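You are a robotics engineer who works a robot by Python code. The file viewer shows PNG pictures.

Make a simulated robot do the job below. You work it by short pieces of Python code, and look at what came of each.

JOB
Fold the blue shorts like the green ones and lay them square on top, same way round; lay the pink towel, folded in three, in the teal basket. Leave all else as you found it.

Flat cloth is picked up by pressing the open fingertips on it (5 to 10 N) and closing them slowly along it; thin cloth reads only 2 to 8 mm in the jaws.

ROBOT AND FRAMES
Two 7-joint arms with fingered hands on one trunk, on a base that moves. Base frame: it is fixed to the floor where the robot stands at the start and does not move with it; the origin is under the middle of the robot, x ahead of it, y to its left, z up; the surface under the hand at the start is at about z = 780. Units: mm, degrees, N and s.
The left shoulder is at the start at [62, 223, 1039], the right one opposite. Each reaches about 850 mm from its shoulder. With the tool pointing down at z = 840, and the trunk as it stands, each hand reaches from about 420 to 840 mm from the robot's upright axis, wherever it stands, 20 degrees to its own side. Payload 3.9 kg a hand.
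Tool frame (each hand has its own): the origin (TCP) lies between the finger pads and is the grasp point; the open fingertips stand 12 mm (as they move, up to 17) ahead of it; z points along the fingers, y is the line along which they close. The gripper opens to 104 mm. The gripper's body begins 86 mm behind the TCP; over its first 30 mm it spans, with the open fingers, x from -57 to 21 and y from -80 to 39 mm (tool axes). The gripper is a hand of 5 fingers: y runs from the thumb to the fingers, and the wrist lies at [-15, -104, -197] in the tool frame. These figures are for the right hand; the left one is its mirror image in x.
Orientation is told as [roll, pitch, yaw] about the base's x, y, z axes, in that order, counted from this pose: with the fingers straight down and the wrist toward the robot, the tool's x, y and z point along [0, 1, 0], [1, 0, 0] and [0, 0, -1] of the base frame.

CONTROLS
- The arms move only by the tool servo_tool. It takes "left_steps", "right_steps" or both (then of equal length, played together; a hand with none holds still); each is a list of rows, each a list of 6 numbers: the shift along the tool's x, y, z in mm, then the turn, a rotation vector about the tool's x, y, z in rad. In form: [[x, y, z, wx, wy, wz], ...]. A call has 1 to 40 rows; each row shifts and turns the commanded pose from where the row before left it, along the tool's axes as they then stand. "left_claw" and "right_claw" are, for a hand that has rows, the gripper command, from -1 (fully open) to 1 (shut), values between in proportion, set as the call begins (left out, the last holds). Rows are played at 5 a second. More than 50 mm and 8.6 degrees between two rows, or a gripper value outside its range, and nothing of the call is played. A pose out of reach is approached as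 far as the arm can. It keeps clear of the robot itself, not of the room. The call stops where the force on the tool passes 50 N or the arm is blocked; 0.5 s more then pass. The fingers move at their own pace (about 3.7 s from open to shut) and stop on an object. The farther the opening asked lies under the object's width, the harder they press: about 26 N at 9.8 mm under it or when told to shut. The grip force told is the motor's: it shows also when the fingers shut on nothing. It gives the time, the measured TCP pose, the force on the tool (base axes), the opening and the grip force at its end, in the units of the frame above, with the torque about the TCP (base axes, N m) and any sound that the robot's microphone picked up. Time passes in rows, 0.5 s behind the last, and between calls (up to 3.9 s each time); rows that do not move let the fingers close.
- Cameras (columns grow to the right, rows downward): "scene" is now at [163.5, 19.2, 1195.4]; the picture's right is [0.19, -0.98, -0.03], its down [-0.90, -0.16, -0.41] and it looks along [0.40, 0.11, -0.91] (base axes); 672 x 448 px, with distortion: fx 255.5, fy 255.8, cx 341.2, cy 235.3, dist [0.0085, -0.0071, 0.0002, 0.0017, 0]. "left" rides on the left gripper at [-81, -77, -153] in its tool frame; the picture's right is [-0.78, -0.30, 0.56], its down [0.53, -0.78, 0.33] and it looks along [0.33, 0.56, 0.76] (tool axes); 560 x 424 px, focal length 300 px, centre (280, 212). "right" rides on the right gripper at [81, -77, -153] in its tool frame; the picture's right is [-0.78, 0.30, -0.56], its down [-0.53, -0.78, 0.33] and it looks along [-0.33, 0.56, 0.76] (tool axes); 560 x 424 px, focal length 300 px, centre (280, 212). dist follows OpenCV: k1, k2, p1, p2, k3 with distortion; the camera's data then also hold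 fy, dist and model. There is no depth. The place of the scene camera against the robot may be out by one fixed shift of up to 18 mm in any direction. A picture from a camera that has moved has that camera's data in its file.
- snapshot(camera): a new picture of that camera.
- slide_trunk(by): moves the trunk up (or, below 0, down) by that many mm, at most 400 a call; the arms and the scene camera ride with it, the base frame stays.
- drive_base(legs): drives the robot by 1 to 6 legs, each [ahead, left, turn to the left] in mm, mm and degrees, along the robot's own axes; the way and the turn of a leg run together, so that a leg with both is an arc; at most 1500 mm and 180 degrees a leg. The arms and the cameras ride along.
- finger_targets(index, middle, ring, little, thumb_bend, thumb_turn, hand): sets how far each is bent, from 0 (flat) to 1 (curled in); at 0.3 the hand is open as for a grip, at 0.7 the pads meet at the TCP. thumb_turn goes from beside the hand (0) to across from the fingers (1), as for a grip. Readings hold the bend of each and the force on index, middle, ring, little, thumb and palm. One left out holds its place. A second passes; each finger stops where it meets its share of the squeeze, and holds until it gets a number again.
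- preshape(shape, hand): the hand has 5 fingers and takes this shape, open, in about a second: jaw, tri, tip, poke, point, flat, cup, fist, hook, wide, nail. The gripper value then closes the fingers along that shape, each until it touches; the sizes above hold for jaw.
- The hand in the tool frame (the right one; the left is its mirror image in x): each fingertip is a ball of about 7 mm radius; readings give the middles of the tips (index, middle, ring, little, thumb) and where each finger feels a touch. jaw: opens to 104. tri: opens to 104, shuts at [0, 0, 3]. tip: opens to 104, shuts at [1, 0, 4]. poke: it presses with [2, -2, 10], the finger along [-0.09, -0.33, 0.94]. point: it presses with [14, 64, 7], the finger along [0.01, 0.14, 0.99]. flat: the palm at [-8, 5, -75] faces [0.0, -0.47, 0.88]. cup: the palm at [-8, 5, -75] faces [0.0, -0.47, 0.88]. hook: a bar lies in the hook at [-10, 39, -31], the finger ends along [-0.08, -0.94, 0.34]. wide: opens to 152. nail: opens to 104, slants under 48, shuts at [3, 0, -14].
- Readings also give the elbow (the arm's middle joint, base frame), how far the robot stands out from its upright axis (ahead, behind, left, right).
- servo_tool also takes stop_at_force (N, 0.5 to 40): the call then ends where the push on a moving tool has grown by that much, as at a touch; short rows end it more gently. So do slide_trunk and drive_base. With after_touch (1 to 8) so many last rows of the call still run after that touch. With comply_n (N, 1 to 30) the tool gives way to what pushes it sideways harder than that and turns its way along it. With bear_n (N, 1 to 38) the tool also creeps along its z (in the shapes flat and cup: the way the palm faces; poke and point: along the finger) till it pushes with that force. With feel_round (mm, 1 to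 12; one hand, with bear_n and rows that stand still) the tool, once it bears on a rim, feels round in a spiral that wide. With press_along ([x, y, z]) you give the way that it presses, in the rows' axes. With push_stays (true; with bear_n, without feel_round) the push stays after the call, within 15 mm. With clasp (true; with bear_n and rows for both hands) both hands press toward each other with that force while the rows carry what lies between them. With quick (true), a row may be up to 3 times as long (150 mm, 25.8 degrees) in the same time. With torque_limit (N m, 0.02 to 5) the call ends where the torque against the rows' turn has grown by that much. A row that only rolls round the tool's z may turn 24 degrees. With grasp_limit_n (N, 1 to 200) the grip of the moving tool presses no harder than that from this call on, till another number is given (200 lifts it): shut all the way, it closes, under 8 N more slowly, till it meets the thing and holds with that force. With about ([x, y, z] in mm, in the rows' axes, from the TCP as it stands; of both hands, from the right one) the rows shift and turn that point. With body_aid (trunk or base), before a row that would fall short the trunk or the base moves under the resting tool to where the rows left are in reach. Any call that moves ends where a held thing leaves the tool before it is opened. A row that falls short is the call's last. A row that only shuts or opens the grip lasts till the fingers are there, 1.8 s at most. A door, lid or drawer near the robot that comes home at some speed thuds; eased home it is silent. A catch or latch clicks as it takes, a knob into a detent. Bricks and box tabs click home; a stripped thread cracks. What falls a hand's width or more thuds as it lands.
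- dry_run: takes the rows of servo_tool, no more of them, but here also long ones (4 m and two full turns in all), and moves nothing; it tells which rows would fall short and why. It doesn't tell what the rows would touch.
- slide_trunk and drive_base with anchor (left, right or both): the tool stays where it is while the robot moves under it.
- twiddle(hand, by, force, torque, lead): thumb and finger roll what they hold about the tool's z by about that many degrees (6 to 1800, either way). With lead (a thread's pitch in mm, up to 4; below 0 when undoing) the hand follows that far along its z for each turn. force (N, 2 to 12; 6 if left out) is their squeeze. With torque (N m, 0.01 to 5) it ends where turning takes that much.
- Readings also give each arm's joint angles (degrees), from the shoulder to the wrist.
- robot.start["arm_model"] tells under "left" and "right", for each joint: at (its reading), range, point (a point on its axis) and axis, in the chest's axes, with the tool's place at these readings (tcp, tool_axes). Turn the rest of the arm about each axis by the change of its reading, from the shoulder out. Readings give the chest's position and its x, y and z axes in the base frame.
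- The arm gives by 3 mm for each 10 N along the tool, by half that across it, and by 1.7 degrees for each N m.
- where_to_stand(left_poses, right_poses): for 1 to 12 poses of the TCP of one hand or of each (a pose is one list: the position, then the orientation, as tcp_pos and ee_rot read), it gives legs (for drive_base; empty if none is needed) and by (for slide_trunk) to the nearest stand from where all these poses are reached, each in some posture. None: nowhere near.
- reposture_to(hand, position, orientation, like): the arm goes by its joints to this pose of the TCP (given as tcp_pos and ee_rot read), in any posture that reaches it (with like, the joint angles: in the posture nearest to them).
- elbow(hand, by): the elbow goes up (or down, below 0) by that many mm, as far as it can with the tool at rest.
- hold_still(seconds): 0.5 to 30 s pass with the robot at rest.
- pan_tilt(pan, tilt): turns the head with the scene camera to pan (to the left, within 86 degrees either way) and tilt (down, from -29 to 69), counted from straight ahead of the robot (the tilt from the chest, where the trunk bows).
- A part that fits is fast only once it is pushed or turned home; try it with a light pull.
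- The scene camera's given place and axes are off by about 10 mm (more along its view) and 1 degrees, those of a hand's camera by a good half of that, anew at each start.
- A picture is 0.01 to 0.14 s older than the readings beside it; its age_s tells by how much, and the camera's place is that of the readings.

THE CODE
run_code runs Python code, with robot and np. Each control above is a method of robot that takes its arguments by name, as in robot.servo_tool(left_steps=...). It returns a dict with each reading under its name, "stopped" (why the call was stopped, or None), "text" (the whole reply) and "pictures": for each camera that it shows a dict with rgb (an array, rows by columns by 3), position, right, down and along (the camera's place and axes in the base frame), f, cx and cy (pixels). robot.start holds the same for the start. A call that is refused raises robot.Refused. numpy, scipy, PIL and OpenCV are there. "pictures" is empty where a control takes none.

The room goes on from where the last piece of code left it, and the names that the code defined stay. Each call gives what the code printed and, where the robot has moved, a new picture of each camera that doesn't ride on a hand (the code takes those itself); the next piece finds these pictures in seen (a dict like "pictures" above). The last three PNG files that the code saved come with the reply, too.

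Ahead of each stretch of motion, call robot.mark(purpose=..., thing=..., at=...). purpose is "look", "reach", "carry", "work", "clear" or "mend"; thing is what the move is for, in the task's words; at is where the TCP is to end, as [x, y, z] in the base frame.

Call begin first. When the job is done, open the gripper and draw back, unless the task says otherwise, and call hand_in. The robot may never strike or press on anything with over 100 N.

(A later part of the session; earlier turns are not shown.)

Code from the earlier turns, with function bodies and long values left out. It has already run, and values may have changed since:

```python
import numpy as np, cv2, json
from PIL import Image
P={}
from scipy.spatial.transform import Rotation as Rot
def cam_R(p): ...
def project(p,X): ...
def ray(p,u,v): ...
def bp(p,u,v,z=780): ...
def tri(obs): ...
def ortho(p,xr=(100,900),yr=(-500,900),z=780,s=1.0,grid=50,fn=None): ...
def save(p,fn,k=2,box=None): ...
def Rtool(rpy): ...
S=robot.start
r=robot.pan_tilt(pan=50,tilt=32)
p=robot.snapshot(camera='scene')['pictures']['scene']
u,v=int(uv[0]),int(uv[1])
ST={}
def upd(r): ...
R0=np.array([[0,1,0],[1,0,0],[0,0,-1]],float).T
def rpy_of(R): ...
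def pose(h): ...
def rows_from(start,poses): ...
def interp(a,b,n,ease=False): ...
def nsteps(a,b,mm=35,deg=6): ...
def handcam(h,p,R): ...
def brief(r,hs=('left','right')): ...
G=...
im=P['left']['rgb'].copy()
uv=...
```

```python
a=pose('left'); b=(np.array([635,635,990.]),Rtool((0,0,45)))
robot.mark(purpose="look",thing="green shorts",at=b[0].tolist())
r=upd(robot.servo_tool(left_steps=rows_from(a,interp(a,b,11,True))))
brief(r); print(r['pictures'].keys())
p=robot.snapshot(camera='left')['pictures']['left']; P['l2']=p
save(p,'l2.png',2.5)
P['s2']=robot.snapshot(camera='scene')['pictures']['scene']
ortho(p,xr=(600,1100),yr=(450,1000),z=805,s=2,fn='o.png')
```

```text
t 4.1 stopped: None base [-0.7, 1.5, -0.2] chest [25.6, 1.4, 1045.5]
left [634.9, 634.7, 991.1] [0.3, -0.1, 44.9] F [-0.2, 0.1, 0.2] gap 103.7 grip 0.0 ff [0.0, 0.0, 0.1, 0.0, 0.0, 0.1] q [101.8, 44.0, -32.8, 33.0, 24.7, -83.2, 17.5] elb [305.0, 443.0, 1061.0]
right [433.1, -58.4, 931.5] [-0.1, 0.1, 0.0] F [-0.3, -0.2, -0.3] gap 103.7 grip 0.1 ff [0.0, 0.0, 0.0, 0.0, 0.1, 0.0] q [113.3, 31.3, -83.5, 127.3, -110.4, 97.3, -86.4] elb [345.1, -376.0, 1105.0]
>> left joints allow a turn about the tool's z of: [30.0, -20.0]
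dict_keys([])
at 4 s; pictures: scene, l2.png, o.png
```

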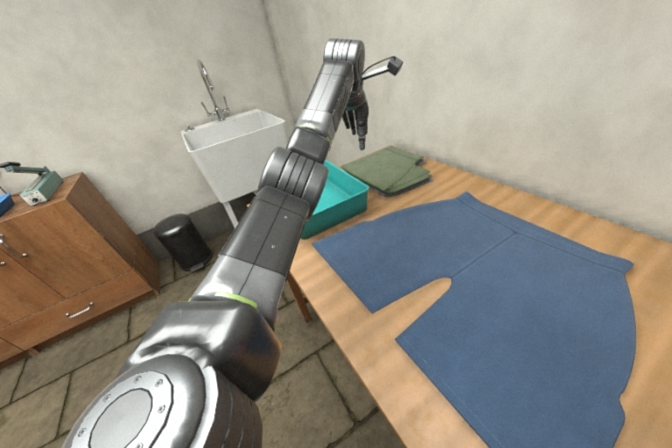

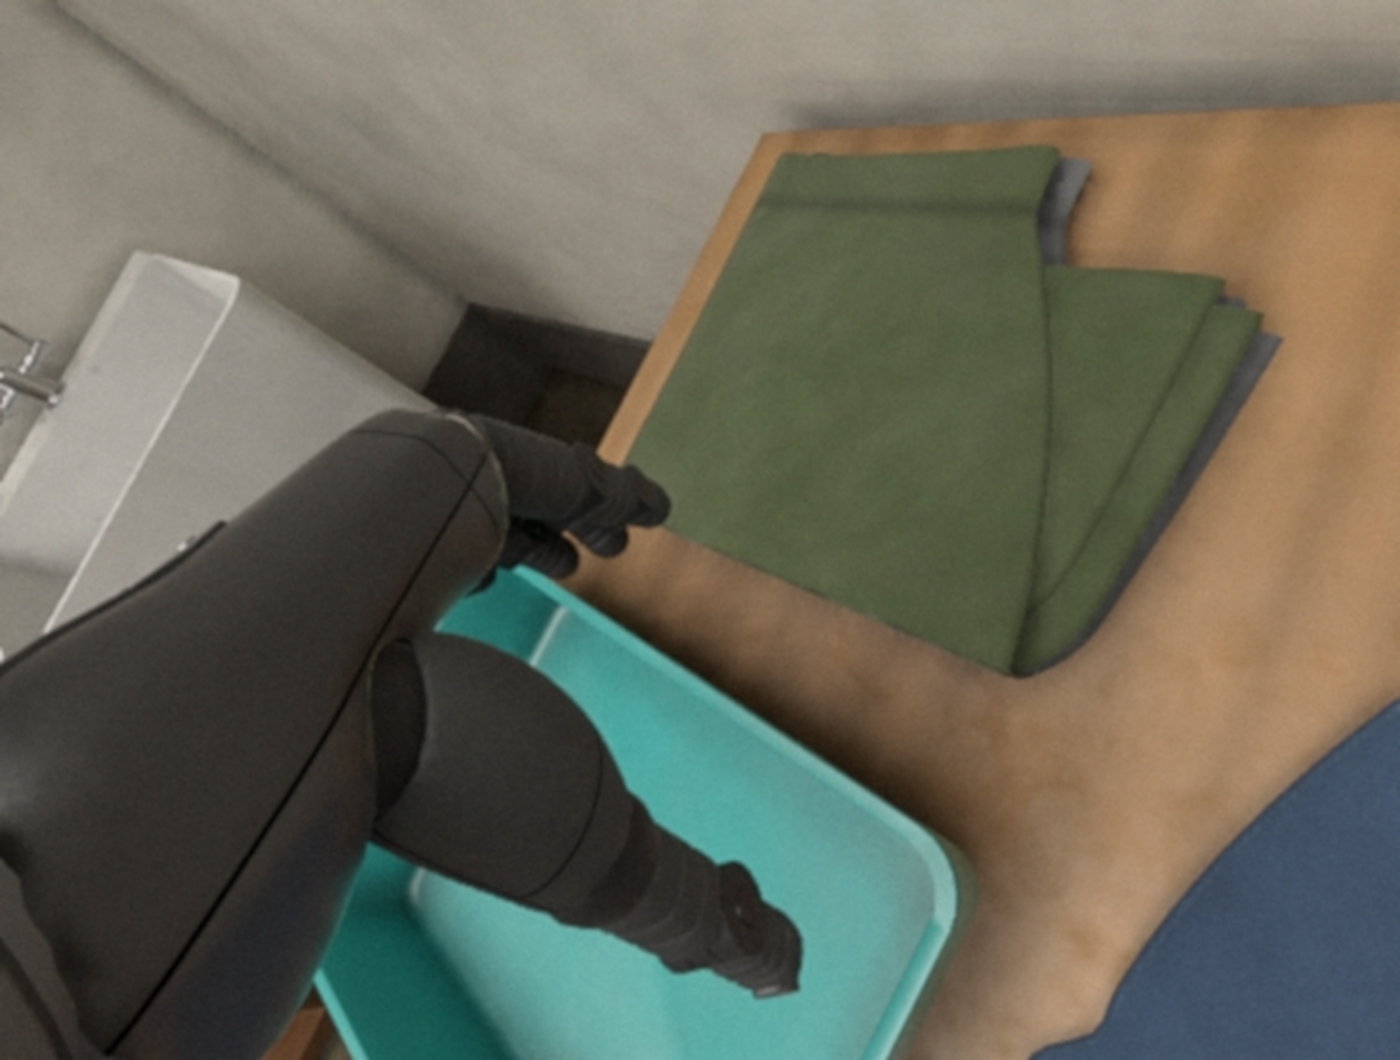

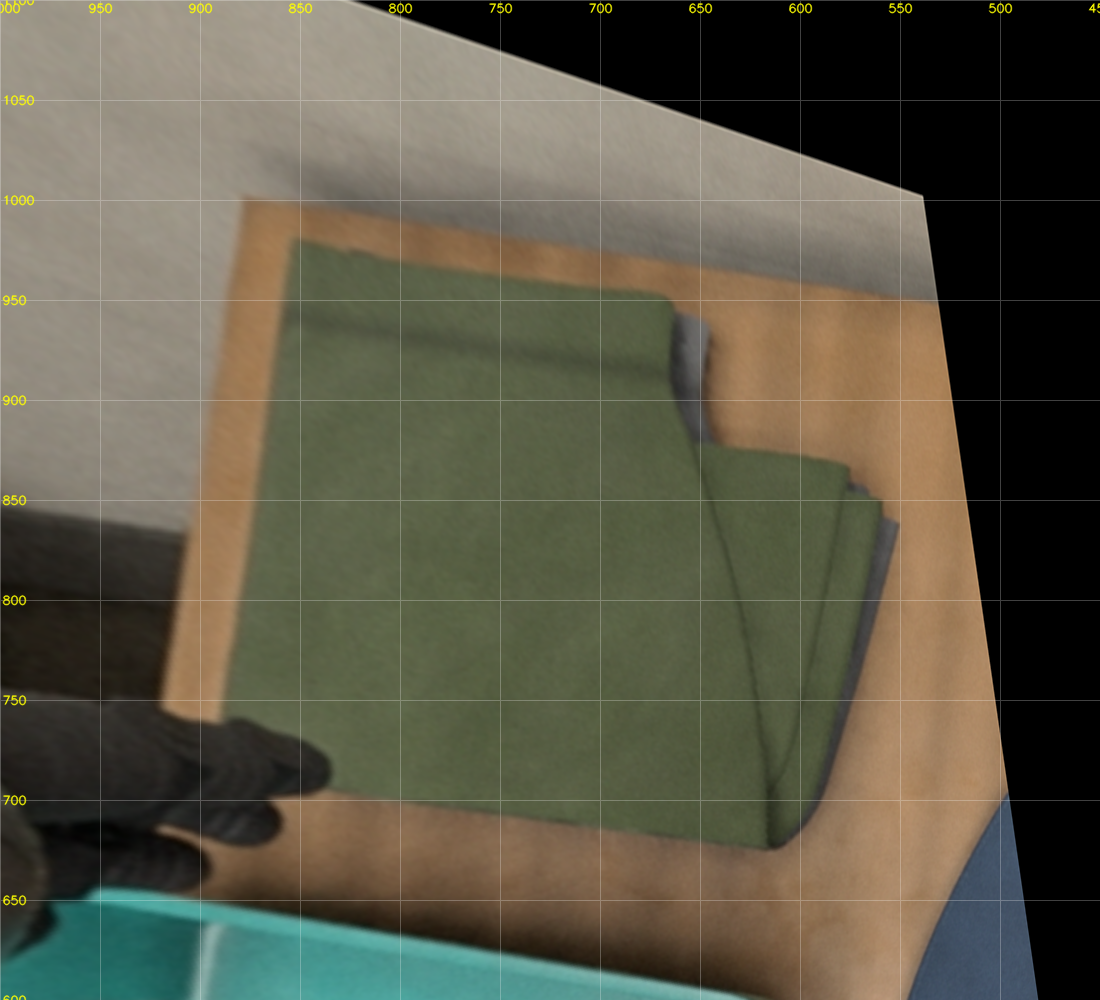

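```python
def montage(items,fn,half=14,k=8,cols=6):
    tiles=[]
    for name,p,u,v in items:
        M=np.array([[k,0,-(u-half)*k],[0,k,-(v-half)*k]],float)
        t=cv2.warpAffine(np.ascontiguousarray(p['rgb']),M,(2*half*k,2*half*k),flags=cv2.INTER_CUBIC)
        t=np.clip((t/255.)**0.7*255,0,255).astype(np.uint8)
        c=half*k
        for d in(-1,1):
            cv2.line(t,(c+d*4,c),(c+d*16,c),(255,0,0),1); cv2.line(t,(c,c+d*4),(c,c+d*16),(255,0,0),1)
        cv2.putText(t,name,(3,14),cv2.FONT_HERSHEY_SIMPLEX,0.5,(255,255,0),1,cv2.LINE_AA)
        cv2.rectangle(t,(0,0),(2*c-1,2*c-1),(0,0,0),1)
        tiles.append(t)
    while len(tiles)%cols: tiles.append(np.zeros_like(tiles[0]))
    Image.fromarray(np.vstack([np.hstack(tiles[i:i+cols]) for i in range(0,len(tiles),cols)])).save(fn)
P['s0']=P['scene'];P['l0']=P['left'];P['r0']=P['right']
h=lambda u,v,k=2:((u+.5)/k-.5,(v+.5)/k-.5)
OB={('s0','A'):h(213,352),('s0','B'):h(440,424),('s0','C'):h(502,444),('s0','D'):h(797,535),('s0','E'):h(554,288),('s0','F'):h(630,150),('s0','G'):h(515,87),('s0','N'):h(815,348),
('s2','A'):h(625,488),('s2','B'):h(746,626),('s2','C'):h(791,678),('s2','E'):h(900,556),('s2','F'):h(1031,466),('s2','G'):h(934,383),('s2','N'):h(1240,792),
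('l0','E'):h(893,467),('l0','F'):h(735,163),('l0','G'):h(490,241),('r0','N'):h(374,461),
('l2','gW'):h(1058,148,2.5),('l2','gH'):h(1281,340,2.5),('l2','gN'):h(1018,676,2.5),('l2','gWL'):h(780,155,2.5),('l2','M'):h(1105,1022,2.5),
('s2','gW'):(423,156),('s2','gH'):(431,181),('s2','gN'):(388,194),('s2','gWL'):(389,146),('s0','gW'):(191,9),('s0','gH'):(217,41),('s0','M'):h(341,233)}
montage([(a+' '+b,P[a],*uv) for (a,b),uv in OB.items()],'m.png')
TI={('s0','left',0):h(408,116),('s0','left',4):h(339,210),('s0','right',0):h(903,224),('s0','right',4):h(907,361),
('s1','left',0):h(851,392),('s1','left',4):h(773,442),('s2','left',4):(362,146),
('l0','left',0):h(518,405),('l0','left',4):h(615,768),('r0','right',0):h(597,386),('r0','right',4):h(490,750)}
montage([(f'{a} {b} {c}',P[a],*uv) for (a,b,c),uv in TI.items()],'m2.png',half=20,k=6)
for a,b in(('l0','left'),('r0','right')):
    R=Rtool(S[b+'_ee_rot']); t=np.array(S[b+'_tcp_pos'])
    print(a,[project(P[a],t+R@np.array(f)).round(1) for f in S[b+'_fingertips']],TI[(a,b,0)],TI[(a,b,4)])
save(P['s2'],'z.png',8,(330,130,450,215))
```

```text
l0 [array([264.3, 193.3]), array([247.9, 206.4]), array([227.3, 215.5]), array([195.6, 221.4]), array([313.3, 369.3])] (258.75, 202.25) (307.25, 383.75)
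r0 [array([296.4, 195.6]), array([313.3, 207.2]), array([333.2, 217.9]), array([365.5, 222.9]), array([247.1, 368.1])] (298.25, 192.75) (244.75, 374.75)
at 4 s; pictures: m.png, m2.png, z.png
```

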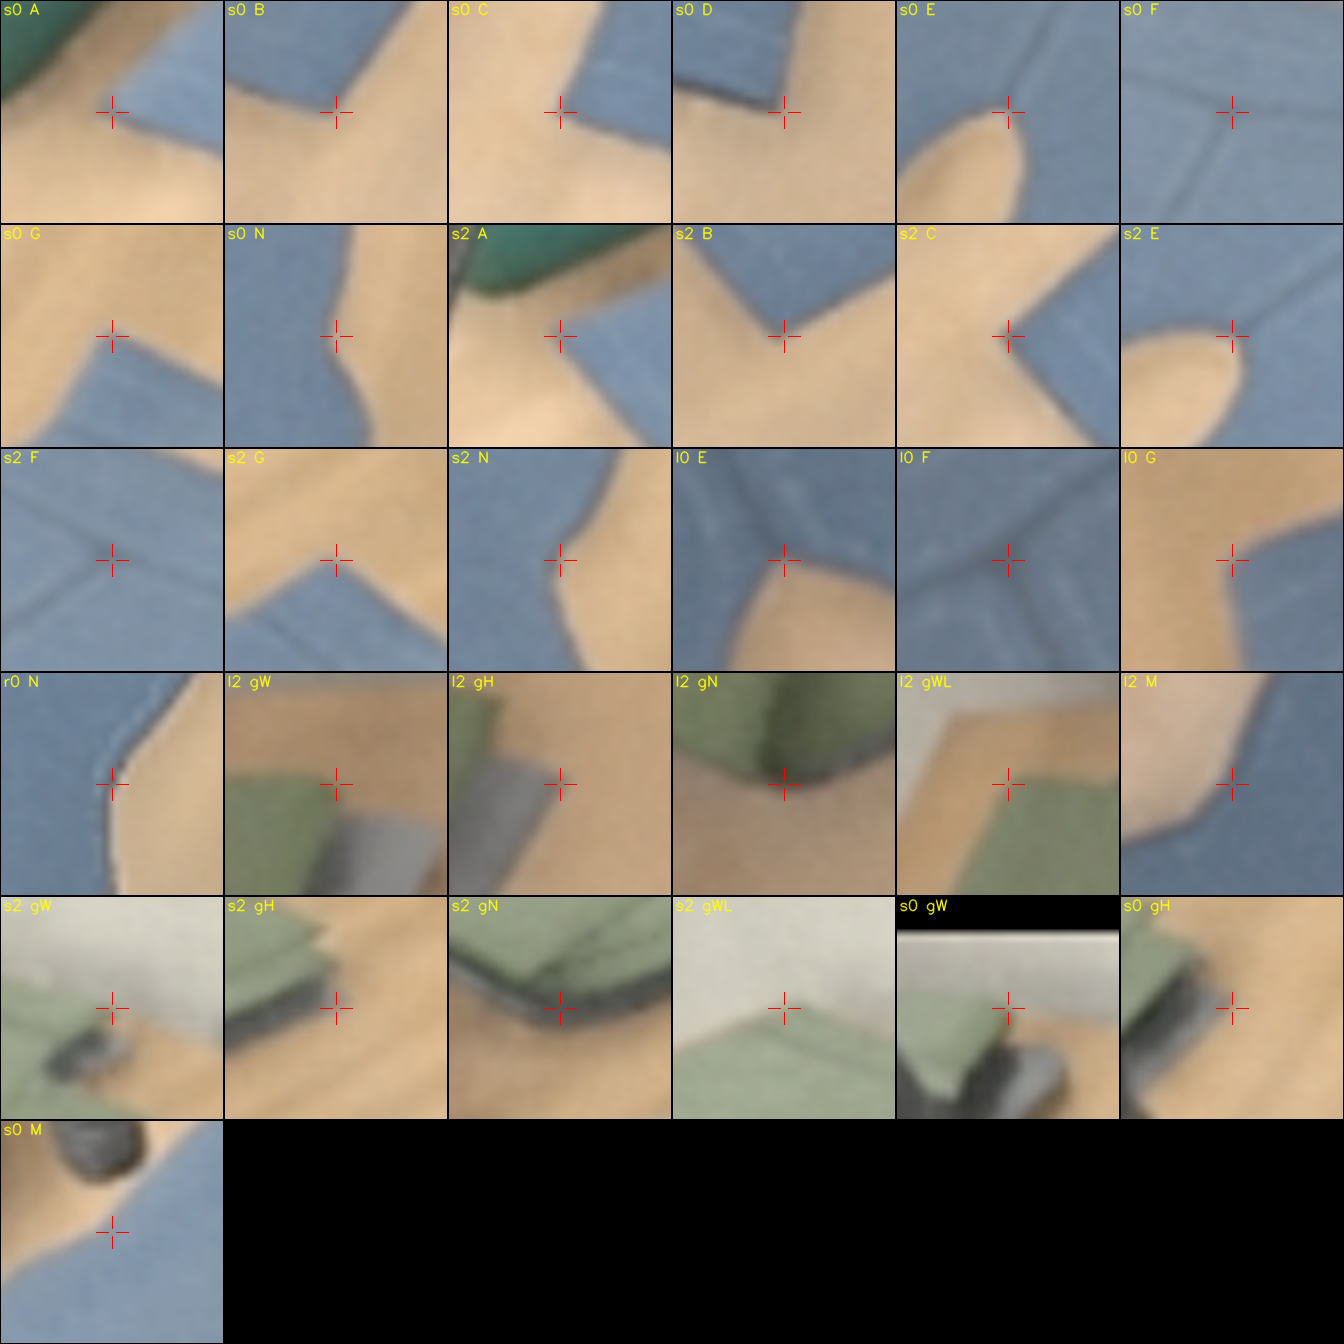

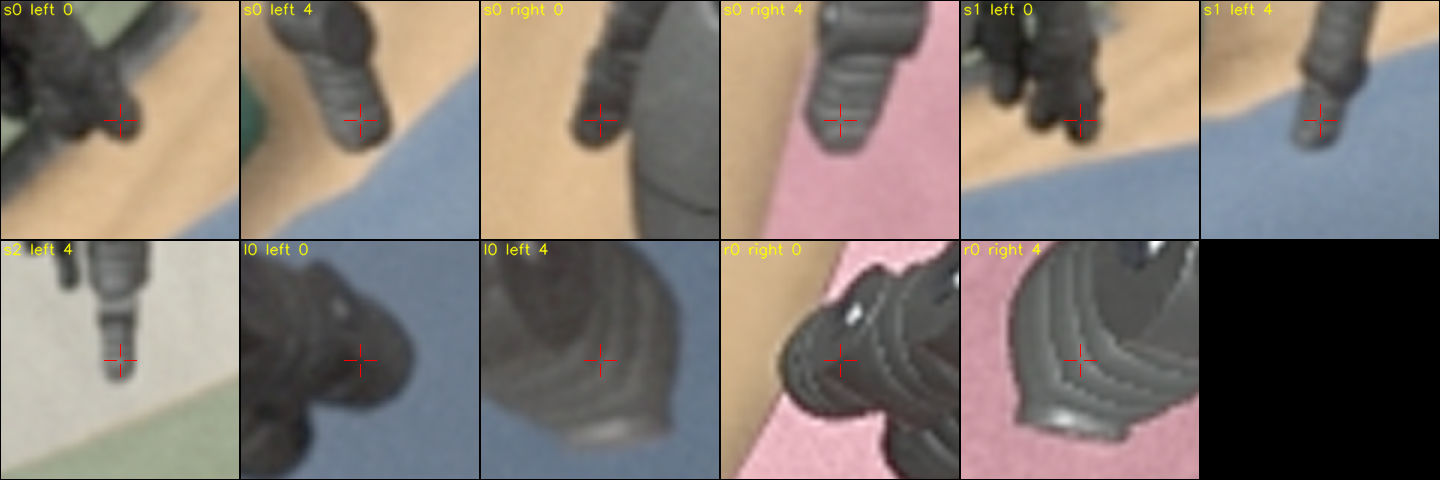

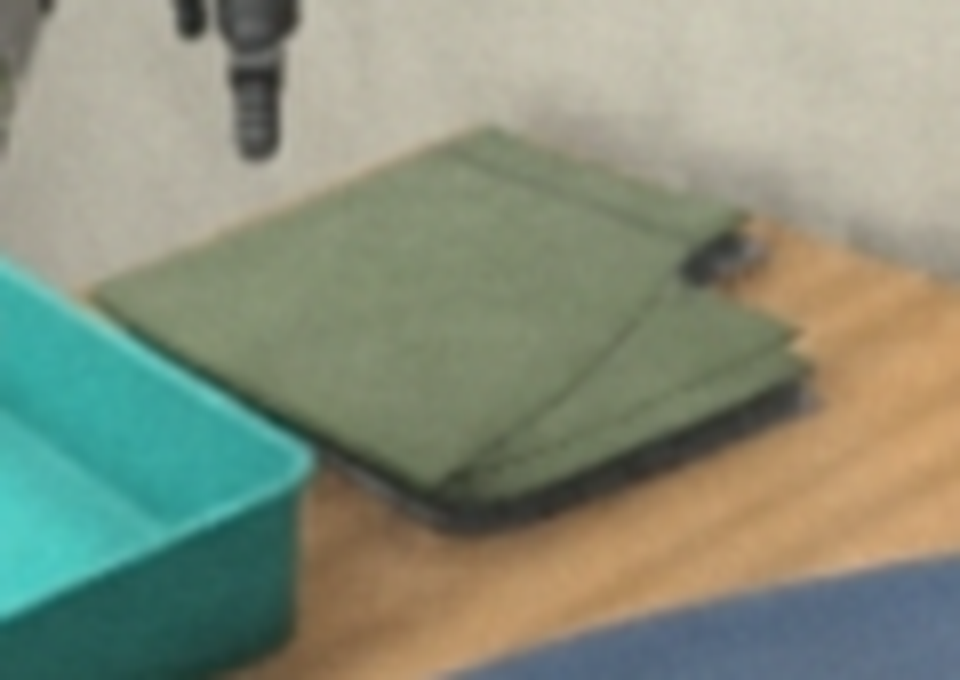

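```python
from scipy.optimize import least_squares
dd={('s0','A'):(-1.5,-.5),('s0','B'):(-.3,0),('s0','C'):(-.5,.5),('s0','D'):(-.4,.1),('s0','E'):(-.9,-.9),('s0','F'):(-.5,-.1),('s0','G'):(-.5,-.7),('s0','N'):(-.9,.7),
('s2','A'):(-1,-1.1),('s2','B'):(-.7,.6),('s2','C'):(-1,-.2),('s2','E'):(.4,-.2),('s2','F'):(-.5,-.4),('s2','G'):(-.5,-1.1),('s2','N'):(-1,.6),
('l0','E'):(-.7,-.2),('l0','F'):(-.7,-.5),('l0','G'):(-1.2,0),('r0','N'):(-.2,-.7),('l2','gW'):(.2,-.7),('l2','gH'):(0,-1.5),('l2','gWL'):(-1,-1.1),('l2','M'):(-4.4,4.2),
('s2','gW'):(0,.9),('s2','gH'):(.5,-2.9),('s2','gWL'):(2,-1),('s0','gW'):(1.2,-1.4),('s0','gH'):(-.5,-1.6),('s0','M'):(-1.5,0)}
OB2={k:np.array(OB[k])+dd[k] for k in dd}
OB2[('s0','H')]=np.array(h(797,140)); OB2[('s2','H')]=np.array(h(1266,525)); OB2[('r0','H')]=np.array(h(502,103))
CAM={'s':'scene','l':'left','r':'right'}
HEAD={k:-0.2 for k in P}
def tipsW(st,hh): 
    R=Rtool(st[hh+'_ee_rot']); t=np.array(st[hh+'_tcp_pos']); return [t+R@np.array(f) for f in st[hh+'_fingertips']]
KN=[]
for (a,b,c),uv in TI.items():
    st=ST if a=='s2' else S
    KN.append((a,tipsW(st,b)[c],np.array(uv)+(-.3,0),0.8 if a[0]=='s' else (2 if c==0 else 5)))
def corr(p,kind,x,head=0):
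    i={'s':0,'l':6,'r':12}[kind]; R=cam_R(p)
    Rn=Rot.from_rotvec(np.radians(x[i+3:i+6])).as_matrix()@R
    pos=np.array(p['position'],float)+x[i:i+3]@R
    if kind=='s': pos=pos+Rot.from_euler('z',head,degrees=True).apply(x[18:21])
    q=dict(p); q.update(position=pos,right=Rn[0],down=Rn[1],along=Rn[2]); return q
FLAT=set('ABCDEFNM')
def fit(ztab=780,sz=3):
    names=sorted({b for a,b in OB2})
    X0=[]
    for n in names:
        a=[a for a,b in OB2 if b==n][0]; X0+=list(bp(P[a],*OB2[(a,n)],785))
    def res(x):
        out=list(x[0:3]/[6,6,10])+list(x[3:6]/0.7)+list(x[6:9]/[4,4,6])+list(x[9:12]/0.45)+list(x[12:15]/[4,4,6])+list(x[15:18]/0.45)+list(x[18:21]/9)+[(x[21]-ztab)/sz]
        C={k:corr(P[k],k[0],x,HEAD.get(k,0)) for k in {a for a,b in OB2}|{a for a,*_ in KN}}
        X=x[22:].reshape(-1,3)
        for (a,n),uv in OB2.items(): out+=list((project(C[a],X[names.index(n)])-uv)/(0.7 if n not in 'HM' else 1.5))
        for a,W,uv,s in KN: out+=list((project(C[a],W)-uv)/s)
        for i,n in enumerate(names):
            if n in FLAT: out.append((X[i,2]-x[21]-2)/1.5)
        return np.array(out)
    so=least_squares(res,np.r_[np.zeros(21),ztab,X0],loss='soft_l1',f_scale=2)
    print('rms',np.sqrt(np.mean(so.fun**2))); print(so.x[:22].round(2))
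    return so.x[:21],{n:so.x[22+3*i:25+3*i] for i,n in enumerate(names)},so
CAL,PT,so=fit()
for n,v in PT.items(): print(n,v.round(1))
print(so.fun.round(1))
```

```text
rms 0.5855265368140892
[-5.4300e+00  2.9800e+00 -1.6760e+01  7.0000e-01  1.1200e+00 -1.7000e-01
  3.2400e+00 -5.8700e+00  3.0000e-01 -2.1000e-01 -2.0000e-01  3.0000e-01
 -2.1000e-01  7.8000e-01  5.4100e+00  1.1000e-01  1.7000e-01  7.0000e-02
  6.1900e+00  5.0200e+00 -4.9300e+00  7.8097e+02]
A [383.2 613.4 783. ]
B [341.4 327.3 783.1]
C [331.3 259.9 783. ]
D [294. -20. 783.]
E [524.3 269.6 782.7]
F [749.5 237.3 783.6]
G [837.  416.6 798.3]
H [774.3  35.3 796.5]
M [566.2 555.4 782.7]
N [487.3 -15.8 782.9]
gH [859.6 550.8 786.7]
gW [960.5 662.8 806.2]
gWL [994.9 859.4 801.8]
[-0.9  0.5 -1.7  1.   1.6 -0.2  0.8 -1.5  0.  -0.5 -0.4  0.7 -0.1  0.2
  0.9  0.3  0.4  0.2  0.7  0.6 -0.5  0.3  0.1  0.2  0.3  0.6  0.3 -0.
 -0.   0.   0.1  0.4  0.7  0.4  0.  -0.3  0.7 -0.9 -0.  -0.3  0.1 -0.7
 -0.3 -0.1 -0.5 -0.7  0.1 -0.3 -0.   0.5 -0.4  0.4  0.2 -0.3 -0.2  0.3
 -0.1  0.  -0.1  0.   0.2 -0.2 -0.1  0.1  0.1 -0.   0.2 -0.   0.7 -1.1
  1.1  1.4 -0.2 -0.  -1.   1.6 -0.5 -0.6 -0.6 -0.2  0.1 -0.3 -0.1  0.
 -0.1  0.1  0.  -0.5 -0.5 -0.7  0.1  1.   0.  -1.8  0.7  1.5 -0.7  0.7
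 -0.1  0.9  0.2  0.  -0.3 -0.2  0.   0.4  0.5 -0.7  0.   0.1  0.   0.
 -0.2  0.4 -0.2 -0. ]
at 4 s; pictures: none, as the robot has not moved
```

```python
np.set_printoptions(suppress=True,linewidth=160)
def C(k): return corr(P[k],k[0],CAL,HEAD.get(k,0))
e1=bp(C('s0'),*h(45,387),781); e2=bp(C('s0'),*h(1260,815),781); print(e1,e2,np.degrees(np.arctan2(*(e1-e2)[:2])))
print(np.degrees(np.arctan2(*(PT['A']-PT['D'])[:2])),np.degrees(np.arctan2(*(PT['F']-PT['E'])[1::-1])))
TH=-8.1
RT=Rot.from_euler('z',TH,degrees=True).as_matrix()
def W(u,v,z): return RT@np.array([u,v,z],float)
def T(X): return np.asarray(X,float)@RT
def toT(p):
    q=dict(p)
    for k in('position','right','down','along'): q[k]=T(p[k])
    return q
def CT(k): return toT(C(k))
for n,v in PT.items(): print(n,T(v).round(1))
ortho(CT('s0'),xr=(150,950),yr=(-400,1050),z=783,fn='o1.png')
ortho(CT('l2'),xr=(450,950),yr=(600,1100),z=803,s=2,fn='o2.png')
ortho(CT('s2'),xr=(150,950),yr=(-100,1150),z=783,fn='o3.png');
```

```text
[312.2416141  780.98908879 781.        ] [ 158.00493844 -342.39928629  781.        ] 7.817602000034768
8.021219531745176 -8.150410588940707
A [293.  661.3 783. ]
B [291.9 372.2 783.1]
C [291.3 304.  783. ]
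D [293.8  21.7 783. ]
E [481.1 340.7 782.7]
F [708.6 340.5 783.6]
G [769.9 530.3 798.3]
H [761.6 144.  796.5]
M [482.3 629.7 782.7]
N [484.7  53.1 782.9]
gH [773.4 666.4 786.7]
gW [857.5 791.5 806.2]
gWL [863.9 991.  801.8]
at 4 s; pictures: o1.png, o2.png, o3.png
```

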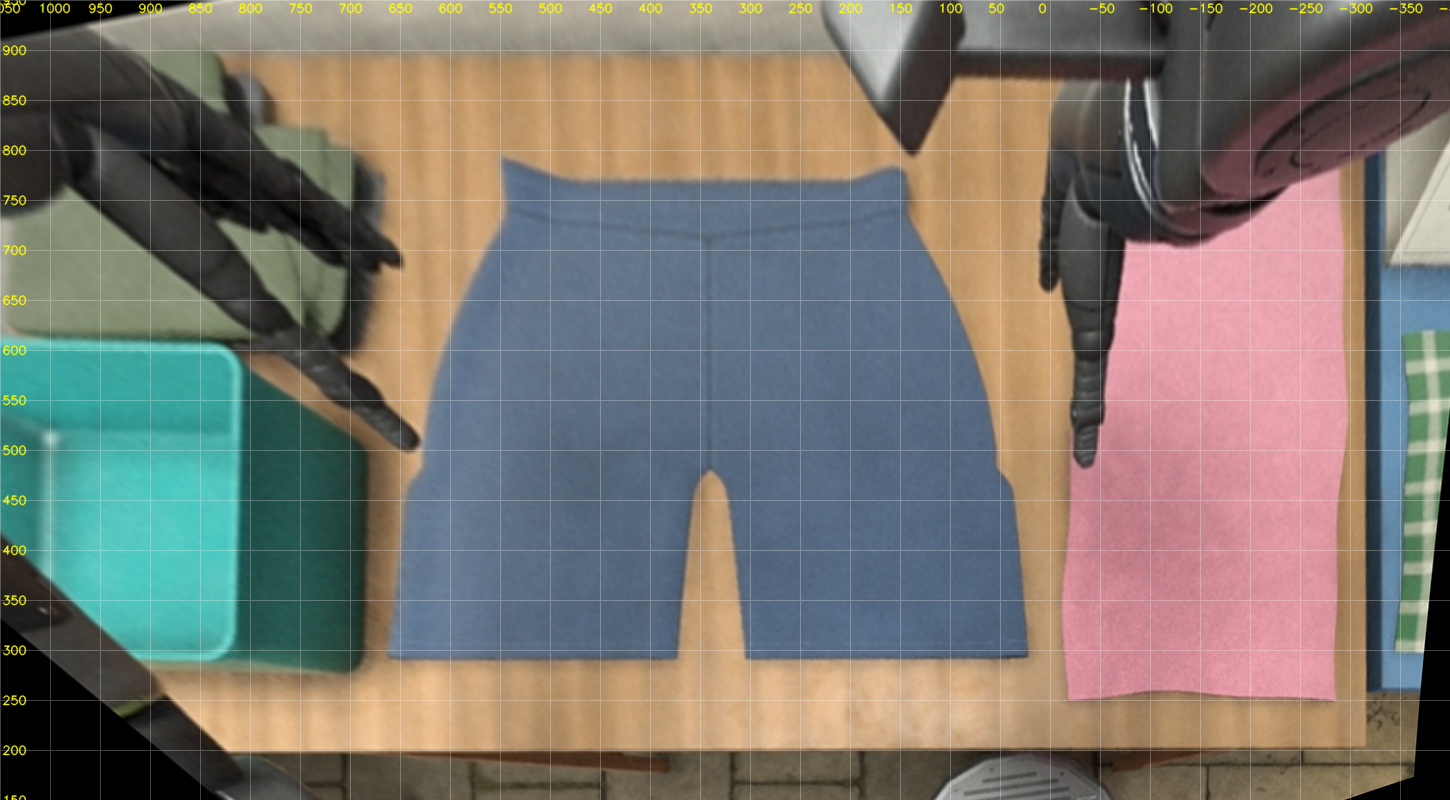

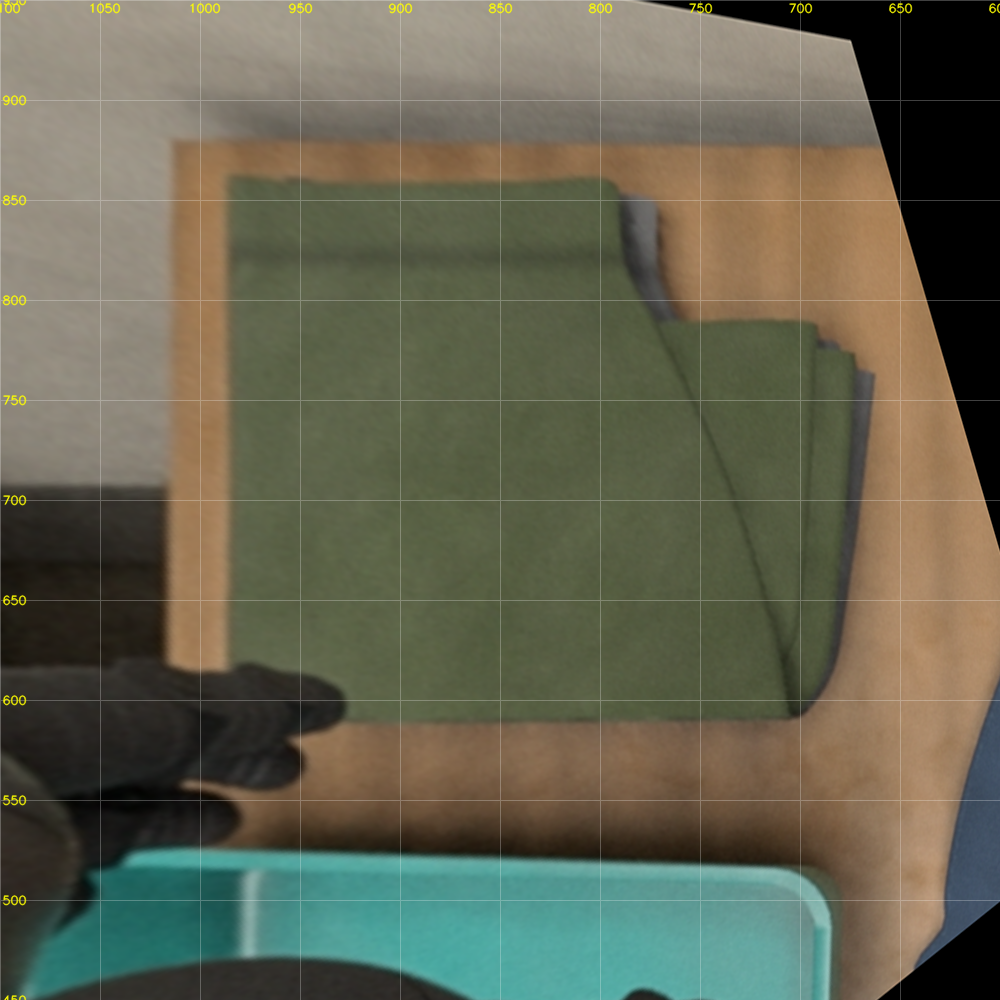

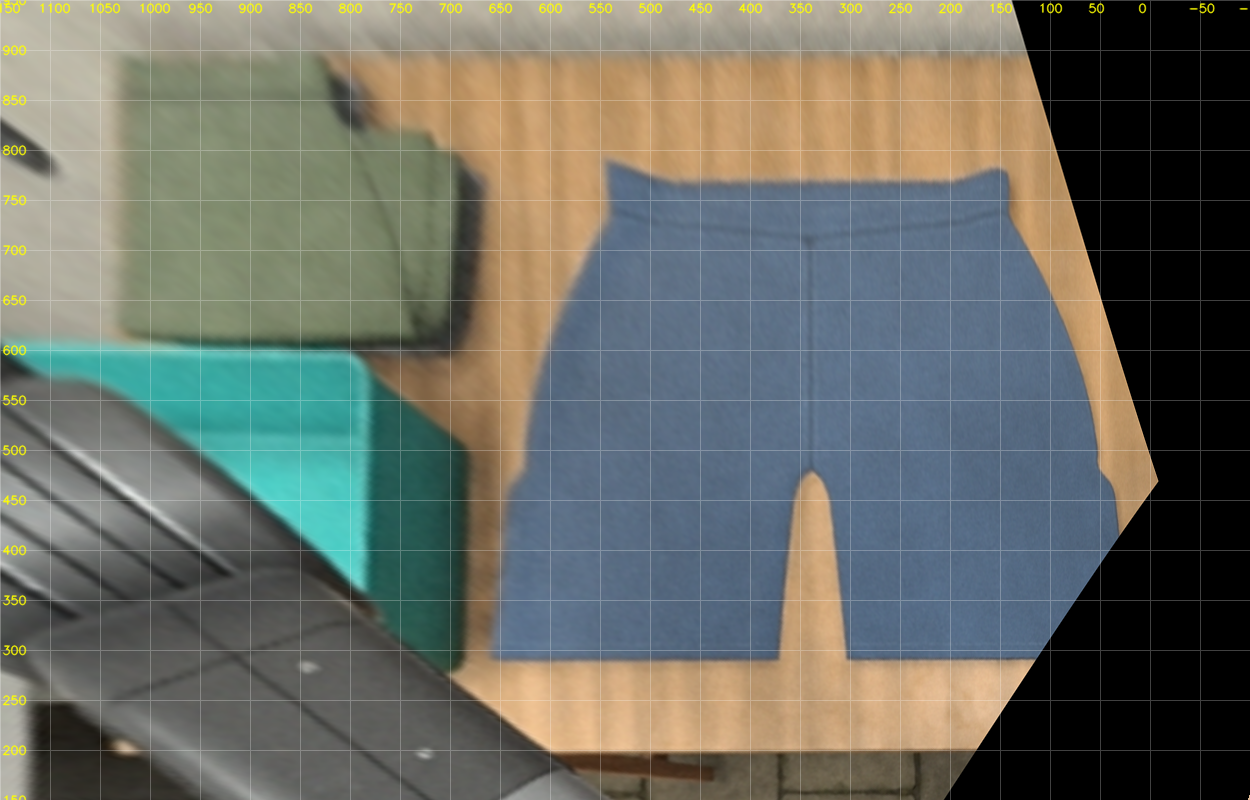

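```python
# basket rim corners & table legs
print('rim far-right',tri([(CT('s0'),*h(268,140)),(CT('s2'),*h(737,374)),(CT('l2'),*h(948,880,2.5))]))
print('rim near-right',tri([(CT('s0'),*h(105,315)),(CT('s1'),*h(587,449))]))
for nm,k,uv in[('leg L','s0',h(367,520)),('leg L','s2',h(616,640)),('leg R','s0',h(870,705)),('white foot','s0',h(128,485))]: print(nm,bp(CT(k),*uv,0).round())
for z in (200,280,350): print('base front/left/right',z,[bp(C('s0'),*h(*uv),z).round()[:2] for uv in[(700,640),(630,662),(572,745),(562,790),(800,665),(865,750),(878,830)]])
AM=S['arm_model']
def fk(hh,q):
    m=AM[hh]; R=np.eye(3); t=np.zeros(3); pts=[]
    for i in range(7):
        p=np.array(m['point'][i]); a=np.array(m['axis'][i]); a=a/np.linalg.norm(a)
        pts.append(R@p+t)
        Ri=Rot.from_rotvec(a*np.radians(q[i]-m['at'][i])).as_matrix()
        t=R@(p-Ri@p)+t; R=R@Ri
    return R@np.array(m['tcp'])+t,R@np.array(m['tool_axes']).T,np.array(pts)
CP=np.array(ST['chest position']); CR=np.array(ST['chest axes']).T
p,R,pts=fk('left',ST['left_joint angles']); print(CP+CR@p,rpy_of(CR@R),ST['left_tcp_pos'],(CP+pts@CR.T).round())
for e in (2,30,60,90,120,144):
    q=list(AM['left']['at']); q[3]=e; _,_,pts=fk('left',q); print(e,np.linalg.norm(pts[5]-pts[1]).round(),end='; ')
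ortho(CT('l2'),xr=(250,600),yr=(600,1100),z=872,s=2,fn='o2.png')
ortho(CT('s0'),xr=(200,600),yr=(550,1100),z=872,s=2,fn='o1.png');
```

```text
rim far-right (array([515.08841775, 676.97810046, 864.09113435]), [array([0.2, 0.6]), array([-0.1, -0.4]), array([ 0.8, -0.1])])
rim near-right (array([259.16349723, 639.57356437, 881.69590483]), [array([-0.9,  1.9]), array([ 1.2, -0.9])])
leg L [ 245. 1011.    0.]
leg L [ 237. 1005.    0.]
leg R [ 244. -267.    0.]
white foot [ 115. 1715.    0.]
base front/left/right 200 [array([246.,  67.]), array([182., 188.]), array([ 29., 256.]), array([-39., 254.]), array([ 238., -119.]), array([ 125., -240.]), array([  15., -267.])]
base front/left/right 280 [array([239.,  64.]), array([180., 175.]), array([ 40., 238.]), array([-23., 236.]), array([ 232., -107.]), array([ 128., -219.]), array([  26., -244.])]
base front/left/right 350 [array([233.,  61.]), array([179., 164.]), array([ 49., 222.]), array([-10., 220.]), array([227., -97.]), array([ 130., -200.]), array([  36., -223.])]
[633.20694415 633.31199233 993.28311416] [ 0.31862914 -0.10100536 44.91350125] [634.9, 634.7, 991.1] [[  63.  154. 1039.]
 [  63.  223. 1039.]
 [ 134.  291. 1040.]
 [ 306.  443. 1061.]
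 [ 385.  493. 1093.]
 [ 549.  569. 1191.]
 [ 573.  593. 1147.]]
2 631.0; 30 619.0; 60 566.0; 90 474.0; 120 350.0; 144 234.0;
at 4 s; pictures: o2.png, o1.png
```

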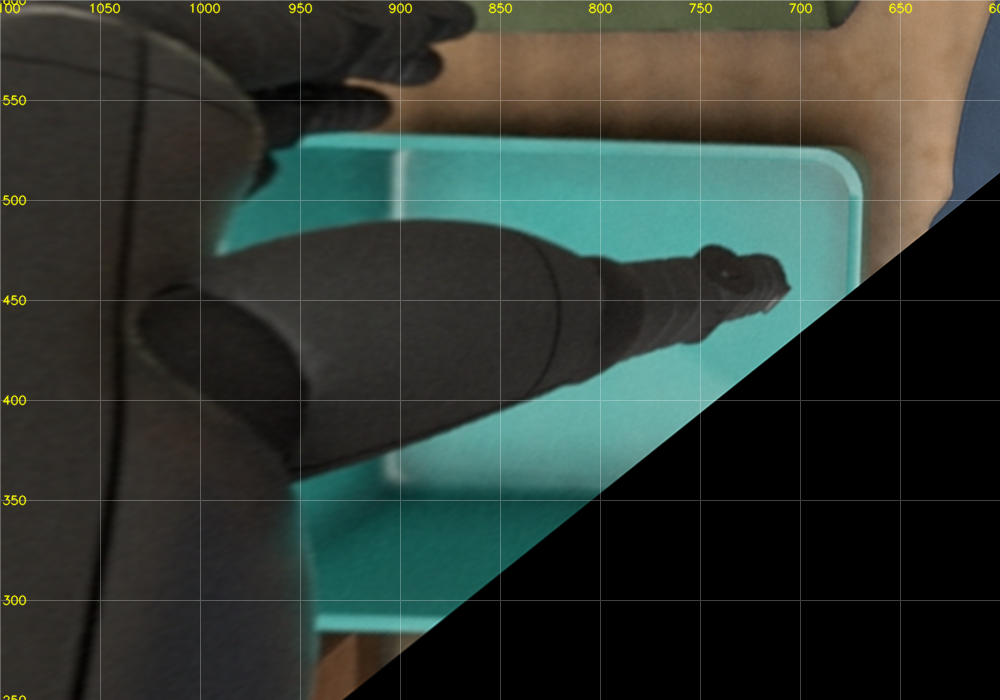

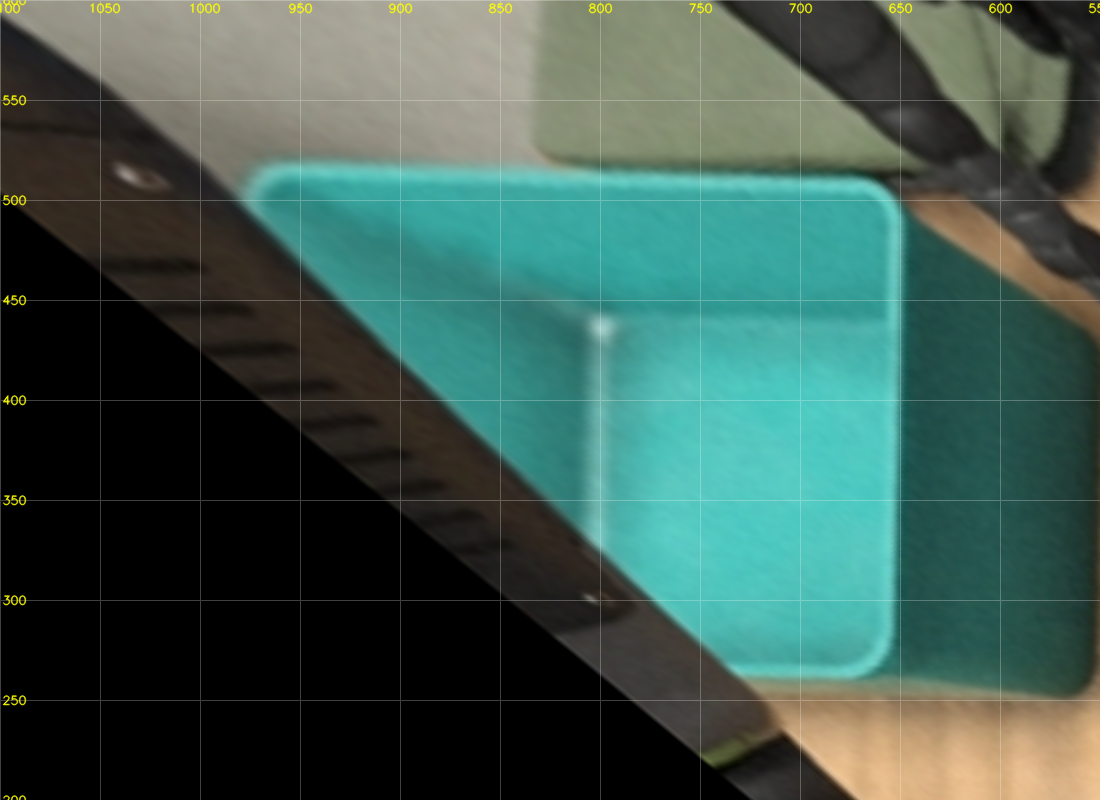

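```python
def Rz(a): return Rot.from_euler('z',a,degrees=True).as_matrix()
def ORI(yaw=0,roll=0,pitch=0):
    # table-frame tool orientation: pitch>0 fingers point ahead (hand's own), yaw, then roll about u (>0: wrist leans right)
    return Rot.from_euler('x',roll,degrees=True).as_matrix()@Rz(yaw)@Rot.from_euler('y',-pitch,degrees=True).as_matrix()@R0
def TP(u,v,z,yaw=0,roll=0,pitch=0): return (np.array([u,v,z],float),ORI(yaw,roll,pitch))
def toW(P_): return (RT@P_[0],RT@P_[1])
def stand_now():
    x,y,hd=ST['robot x, y, heading']; t=T([x,y,0]); return (t[0],t[1],hd-TH)
def poseT(hh):
    p,R=pose(hh); return (RT.T@p,RT.T@R)
def restand(P_,a,b):
    # pose held while robot goes from stand a to stand b
    M=Rz(b[2]-a[2]); return (np.array([b[0],b[1],0])+M@(P_[0]-np.array([a[0],a[1],0])),M@P_[1])
def dry(stand,L=None,Rr=None,show=True):
    kw={}; now=stand_now()
    for hh,ps in(('left',L),('right',Rr)):
        if ps is not None: kw[hh+'_steps']=rows_from(poseT(hh),[restand(p,stand,now) for p in ps])
    try: t=robot.dry_run(**kw)['text']
    except robot.Refused as e: t='REFUSED '+str(e)
    t='\n'.join(l for l in t.split('\n') if 'fingertips at' not in l)
    if show: print(stand,t)
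    return t
def wrist(hh,P_): return P_[0]+P_[1]@np.array([15 if hh=='left' else -15,-104,-197])
def shoulder(hh,st): return np.array([st[0],st[1],0])+Rz(st[2])@np.array([63,223 if hh=='left' else -223,1039])
def reach(hh,P_,st): return np.linalg.norm(wrist(hh,P_)-shoulder(hh,st))
print(stand_now(), wrist('right',TP(0,0,0,roll=30)).round())
far0=TP(728,527,793,-15); near0=TP(334,638,793,0,3)
up=lambda P_,d:(P_[0]+[0,0,d],P_[1])
for st in [(0,700,-30),(0,740,-30),(20,700,-35),(20,740,-40),(0,760,-45),(20,680,-45),(30,650,-30),(30,620,-35)]:
    print('reach',reach('left',far0,st).round(),reach('right',near0,st).round(),'leg',np.hypot(st[0]-240,st[1]-1008).round())
    dry(st,[up(far0,130),far0],[up(near0,130),near0])
```

```text
(np.float64(-0.9043684083079642), np.float64(1.3864046242185284), 7.8999999999999995) [-104. -111.  163.]
reach 552.0 322.0 leg 390.0
(0, 700, -30) every row is in reach
reach 574.0 307.0 leg 360.0
(0, 740, -30) every row is in reach
reach 516.0 319.0 leg 379.0
(20, 700, -35) every row is in reach
reach 519.0 320.0 leg 347.0
(20, 740, -40) every row is in reach
reach 529.0 351.0 leg 345.0
(0, 760, -45) every row is in reach
reach 469.0 354.0 leg 395.0
(20, 680, -45) every row is in reach
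reach 501.0 322.0 leg 415.0
(30, 650, -30) every row is in reach
reach 469.0 352.0 leg 441.0
(30, 620, -35) right hand would fall short: row 1, 2 (row 1: the arm would meet the robot's body; short by 18.0 mm and 2.0 degrees; another posture of the arm reaches the last pose; with body_aid the robot looks for a place from which the rows are in reach)
at 4 s; pictures: scene
```

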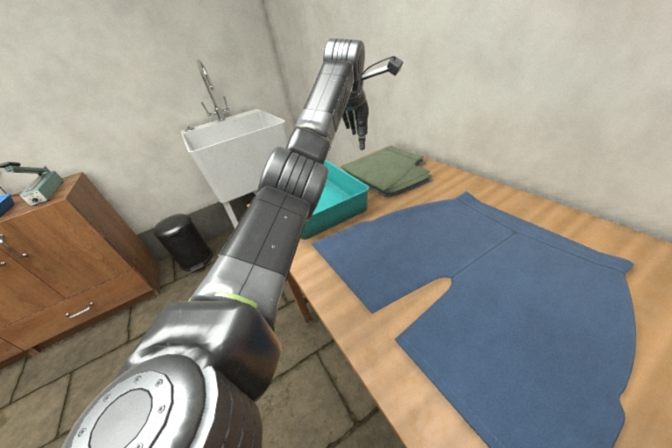

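```python
print('same spot test'); dry((0,0,0),[TP(500,0,900)],[TP(500,0,900)])
def chest_in_robot():
    x,y,hd=ST['robot x, y, heading']; M=Rz(hd).T
    return M@(np.array(ST['chest position'])-[x,y,0]),M@np.array(ST['chest axes']).T
def ik_path(hh,poses,stand,q0=None,dz=0):
    cp,cr=chest_in_robot(); cp=cp+[0,0,dz]; M=Rz(stand[2]); o=np.array([stand[0],stand[1],0])+M@cp; A=M@cr
    q=np.array(ST[hh+'_joint angles'] if q0 is None else q0,float); rg=np.array(AM[hh]['range']); out=[]
    for p,R in poses:
        pc=A.T@(p-o); Rc=A.T@R; qp=q.copy()
        def res(x):
            a,B,_=fk(hh,x); return np.r_[a-pc,300*Rot.from_matrix(B@Rc.T).as_rotvec(),0.02*(x-qp),0.15*np.maximum(0,np.abs(x-rg.mean(1))-(np.diff(rg).ravel()/2-15))]
        so=least_squares(res,np.clip(q,rg[:,0]+.1,rg[:,1]-.1),bounds=(rg[:,0],rg[:,1])); q=so.x
        out.append((q.copy(),o+fk(hh,q)[2]@A.T,np.linalg.norm(so.fun[:6])))
    return out
def segd(a,b,c,d):
    t=np.linspace(0,1,15)[:,None]; X=a+(b-a)*t; Y=c+(d-c)*t
    return np.min(np.linalg.norm(X[:,None]-Y[None],axis=2))
def caps(hh,P_,pts):
    s=-1 if hh=='left' else 1; f=lambda x,y,z:P_[0]+P_[1]@np.array([s*x,y,z])
    return {'upper':(pts[1],pts[3],50),'fore':(pts[3],pts[5],45),'wrist':(pts[5],f(-15,-43,-116),45),'hand':(f(-15,-10,-90),f(-15,0,-20),45),'cam':(f(81,-77,-153),f(0,-70,-150),25)}
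def clearance(PL,ptsL,PR,ptsR):
    a=caps('left',PL,ptsL); b=caps('right',PR,ptsR)
    return min((round(segd(*a[i][:2],*b[j][:2])-a[i][2]-b[j][2]),i,j) for i in a for j in b)
def seq(start,ps,mm=45,deg=8):
    out=[];a=start
    for b in ps: out+=interp(a,b,nsteps(a,b,mm,deg)); a=b
    return out
for st in [(0,700,-30),(0,700,-35),(0,740,-35),(0,740,-40),(-20,760,-35)]:
    res={}
    for hh,g in(('left',far0),('right',near0)):
        ps=seq(restand(poseT(hh),stand_now(),st),[up(g,130),g],90,15); res[hh]=ik_path(hh,ps,st)[-1]
    print(st,clearance(far0,res['left'][1],near0,res['right'][1]),[(res[k][0].round(),res[k][1][3].round(),round(res[k][2],1)) for k in res])
```

```text
same spot test
(0, 0, 0) left hand would fall short: row 1 (row 1: the arm would meet the other arm; short by 50.0 mm and 3.0 degrees; another posture of the arm reaches the last pose; with body_aid the robot looks for a place from which the rows are in reach)
right hand would fall short: row 1 (row 1: the arm would meet the other arm; short by 7.0 mm and 0.0 degrees; another posture of the arm reaches the last pose; with body_aid the robot looks for a place from which the rows are in reach)
(0, 700, -30) (59, 'upper', 'cam') [(array([ 73.,  20., -42.,  66.,  24., -80.,  40.]), array([460., 804., 906.]), np.float64(0.0)), (array([ 100.,    3., -100.,  126., -134.,   84.,  -81.]), array([ 230.,  312., 1031.]), np.float64(0.0))]
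(0, 700, -35) (55, 'upper', 'cam') [(array([ 69.,  27., -39.,  72.,  25., -83.,  42.]), array([473., 810., 897.]), np.float64(0.0)), (array([ 100.,   -1., -100.,  123., -133.,   81.,  -84.]), array([ 207.,  313., 1031.]), np.float64(0.0))]
(0, 740, -35) (79, 'upper', 'cam') [(array([ 73.,  21., -41.,  65.,  23., -81.,  42.]), array([471., 812., 908.]), np.float64(0.0)), (array([  98.,    7.,  -98.,  126., -134.,   80.,  -89.]), array([ 181.,  315., 1021.]), np.float64(0.0))]
(0, 740, -40) (75, 'upper', 'cam') [(array([ 69.,  29., -38.,  71.,  24., -84.,  44.]), array([483., 817., 899.]), np.float64(0.0)), (array([  98.,    3.,  -98.,  122., -134.,   77.,  -93.]), array([ 159.,  320., 1021.]), np.float64(0.0))]
(-20, 760, -35) (79, 'upper', 'cam') [(array([ 77.,  17., -41.,  53.,  22., -76.,  40.]), array([449., 802., 926.]), np.float64(0.0)), (array([  97.,   10.,  -97.,  123., -134.,   77.,  -95.]), array([ 149.,  322., 1015.]), np.float64(0.0))]
at 4 s; pictures: scene
```

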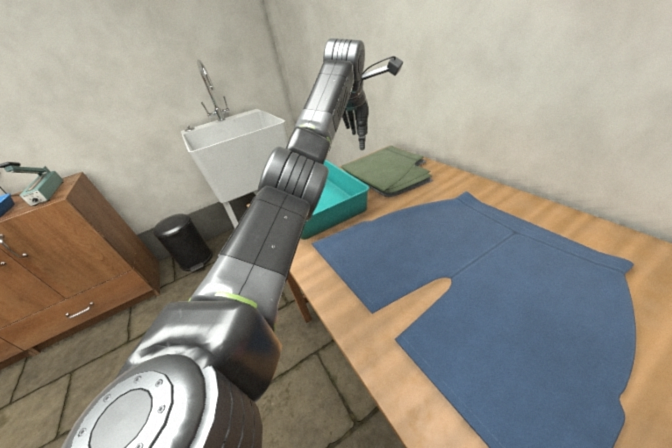

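```python
a=ortho(CT('s2'),xr=(-900,700),yr=(-400,2000),z=0,s=0.5,grid=200); b=ortho(CT('s0'),xr=(-900,700),yr=(-400,2000),z=0,s=0.5,grid=200)
Image.fromarray(a).save('o1.png')
SA=(15,730,-35); SB=(-5,330,-29)
far0=TP(728,527,793,-15); near0=TP(334,638,793,0,2)
far1=TP(703,534,793,-15); near1=TP(360,638,793,0,2)
far2=TP(700,500,860,-10,5); near2=TP(360,560,900,0,8)
far3=restand(far2,SA,SB); near3=restand(near2,SA,SB); print(far3[0].round(),near3[0].round())
far4=TP(702,150,805,0,25,10); near4=TP(360,45,815,0,38)
dry(SA,[up(far0,140),far0,far1,far2],[up(near0,140),near0,near1,near2])
dry(SB,[far3,far4],[near3,near4]); print(reach('left',far4,SB),reach('left',far2,SA))
def twist_leg(a,b):
    d=(Rz(-a[2])@np.array([b[0]-a[0],b[1]-a[1],0]))[:2]; th=np.radians(b[2]-a[2])
    if abs(th)<1e-4: return [float(d[0]),float(d[1]),0.0]
    V=np.array([[np.sin(th),-(1-np.cos(th))],[1-np.cos(th),np.sin(th)]])/th
    w=np.linalg.solve(V,d); return [float(w[0]),float(w[1]),float(np.degrees(th))]
print(twist_leg(stand_now(),SA))
```

```text
[700. 173. 860.] [356. 197. 900.]
(15, 730, -35) every row is in reach
(-5, 330, -29) every row is in reach
578.5024440963455 543.4088336488983
[-158.93464140821592, 728.9687357898681, -42.9]
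at 4 s; pictures: scene, o1.png
```

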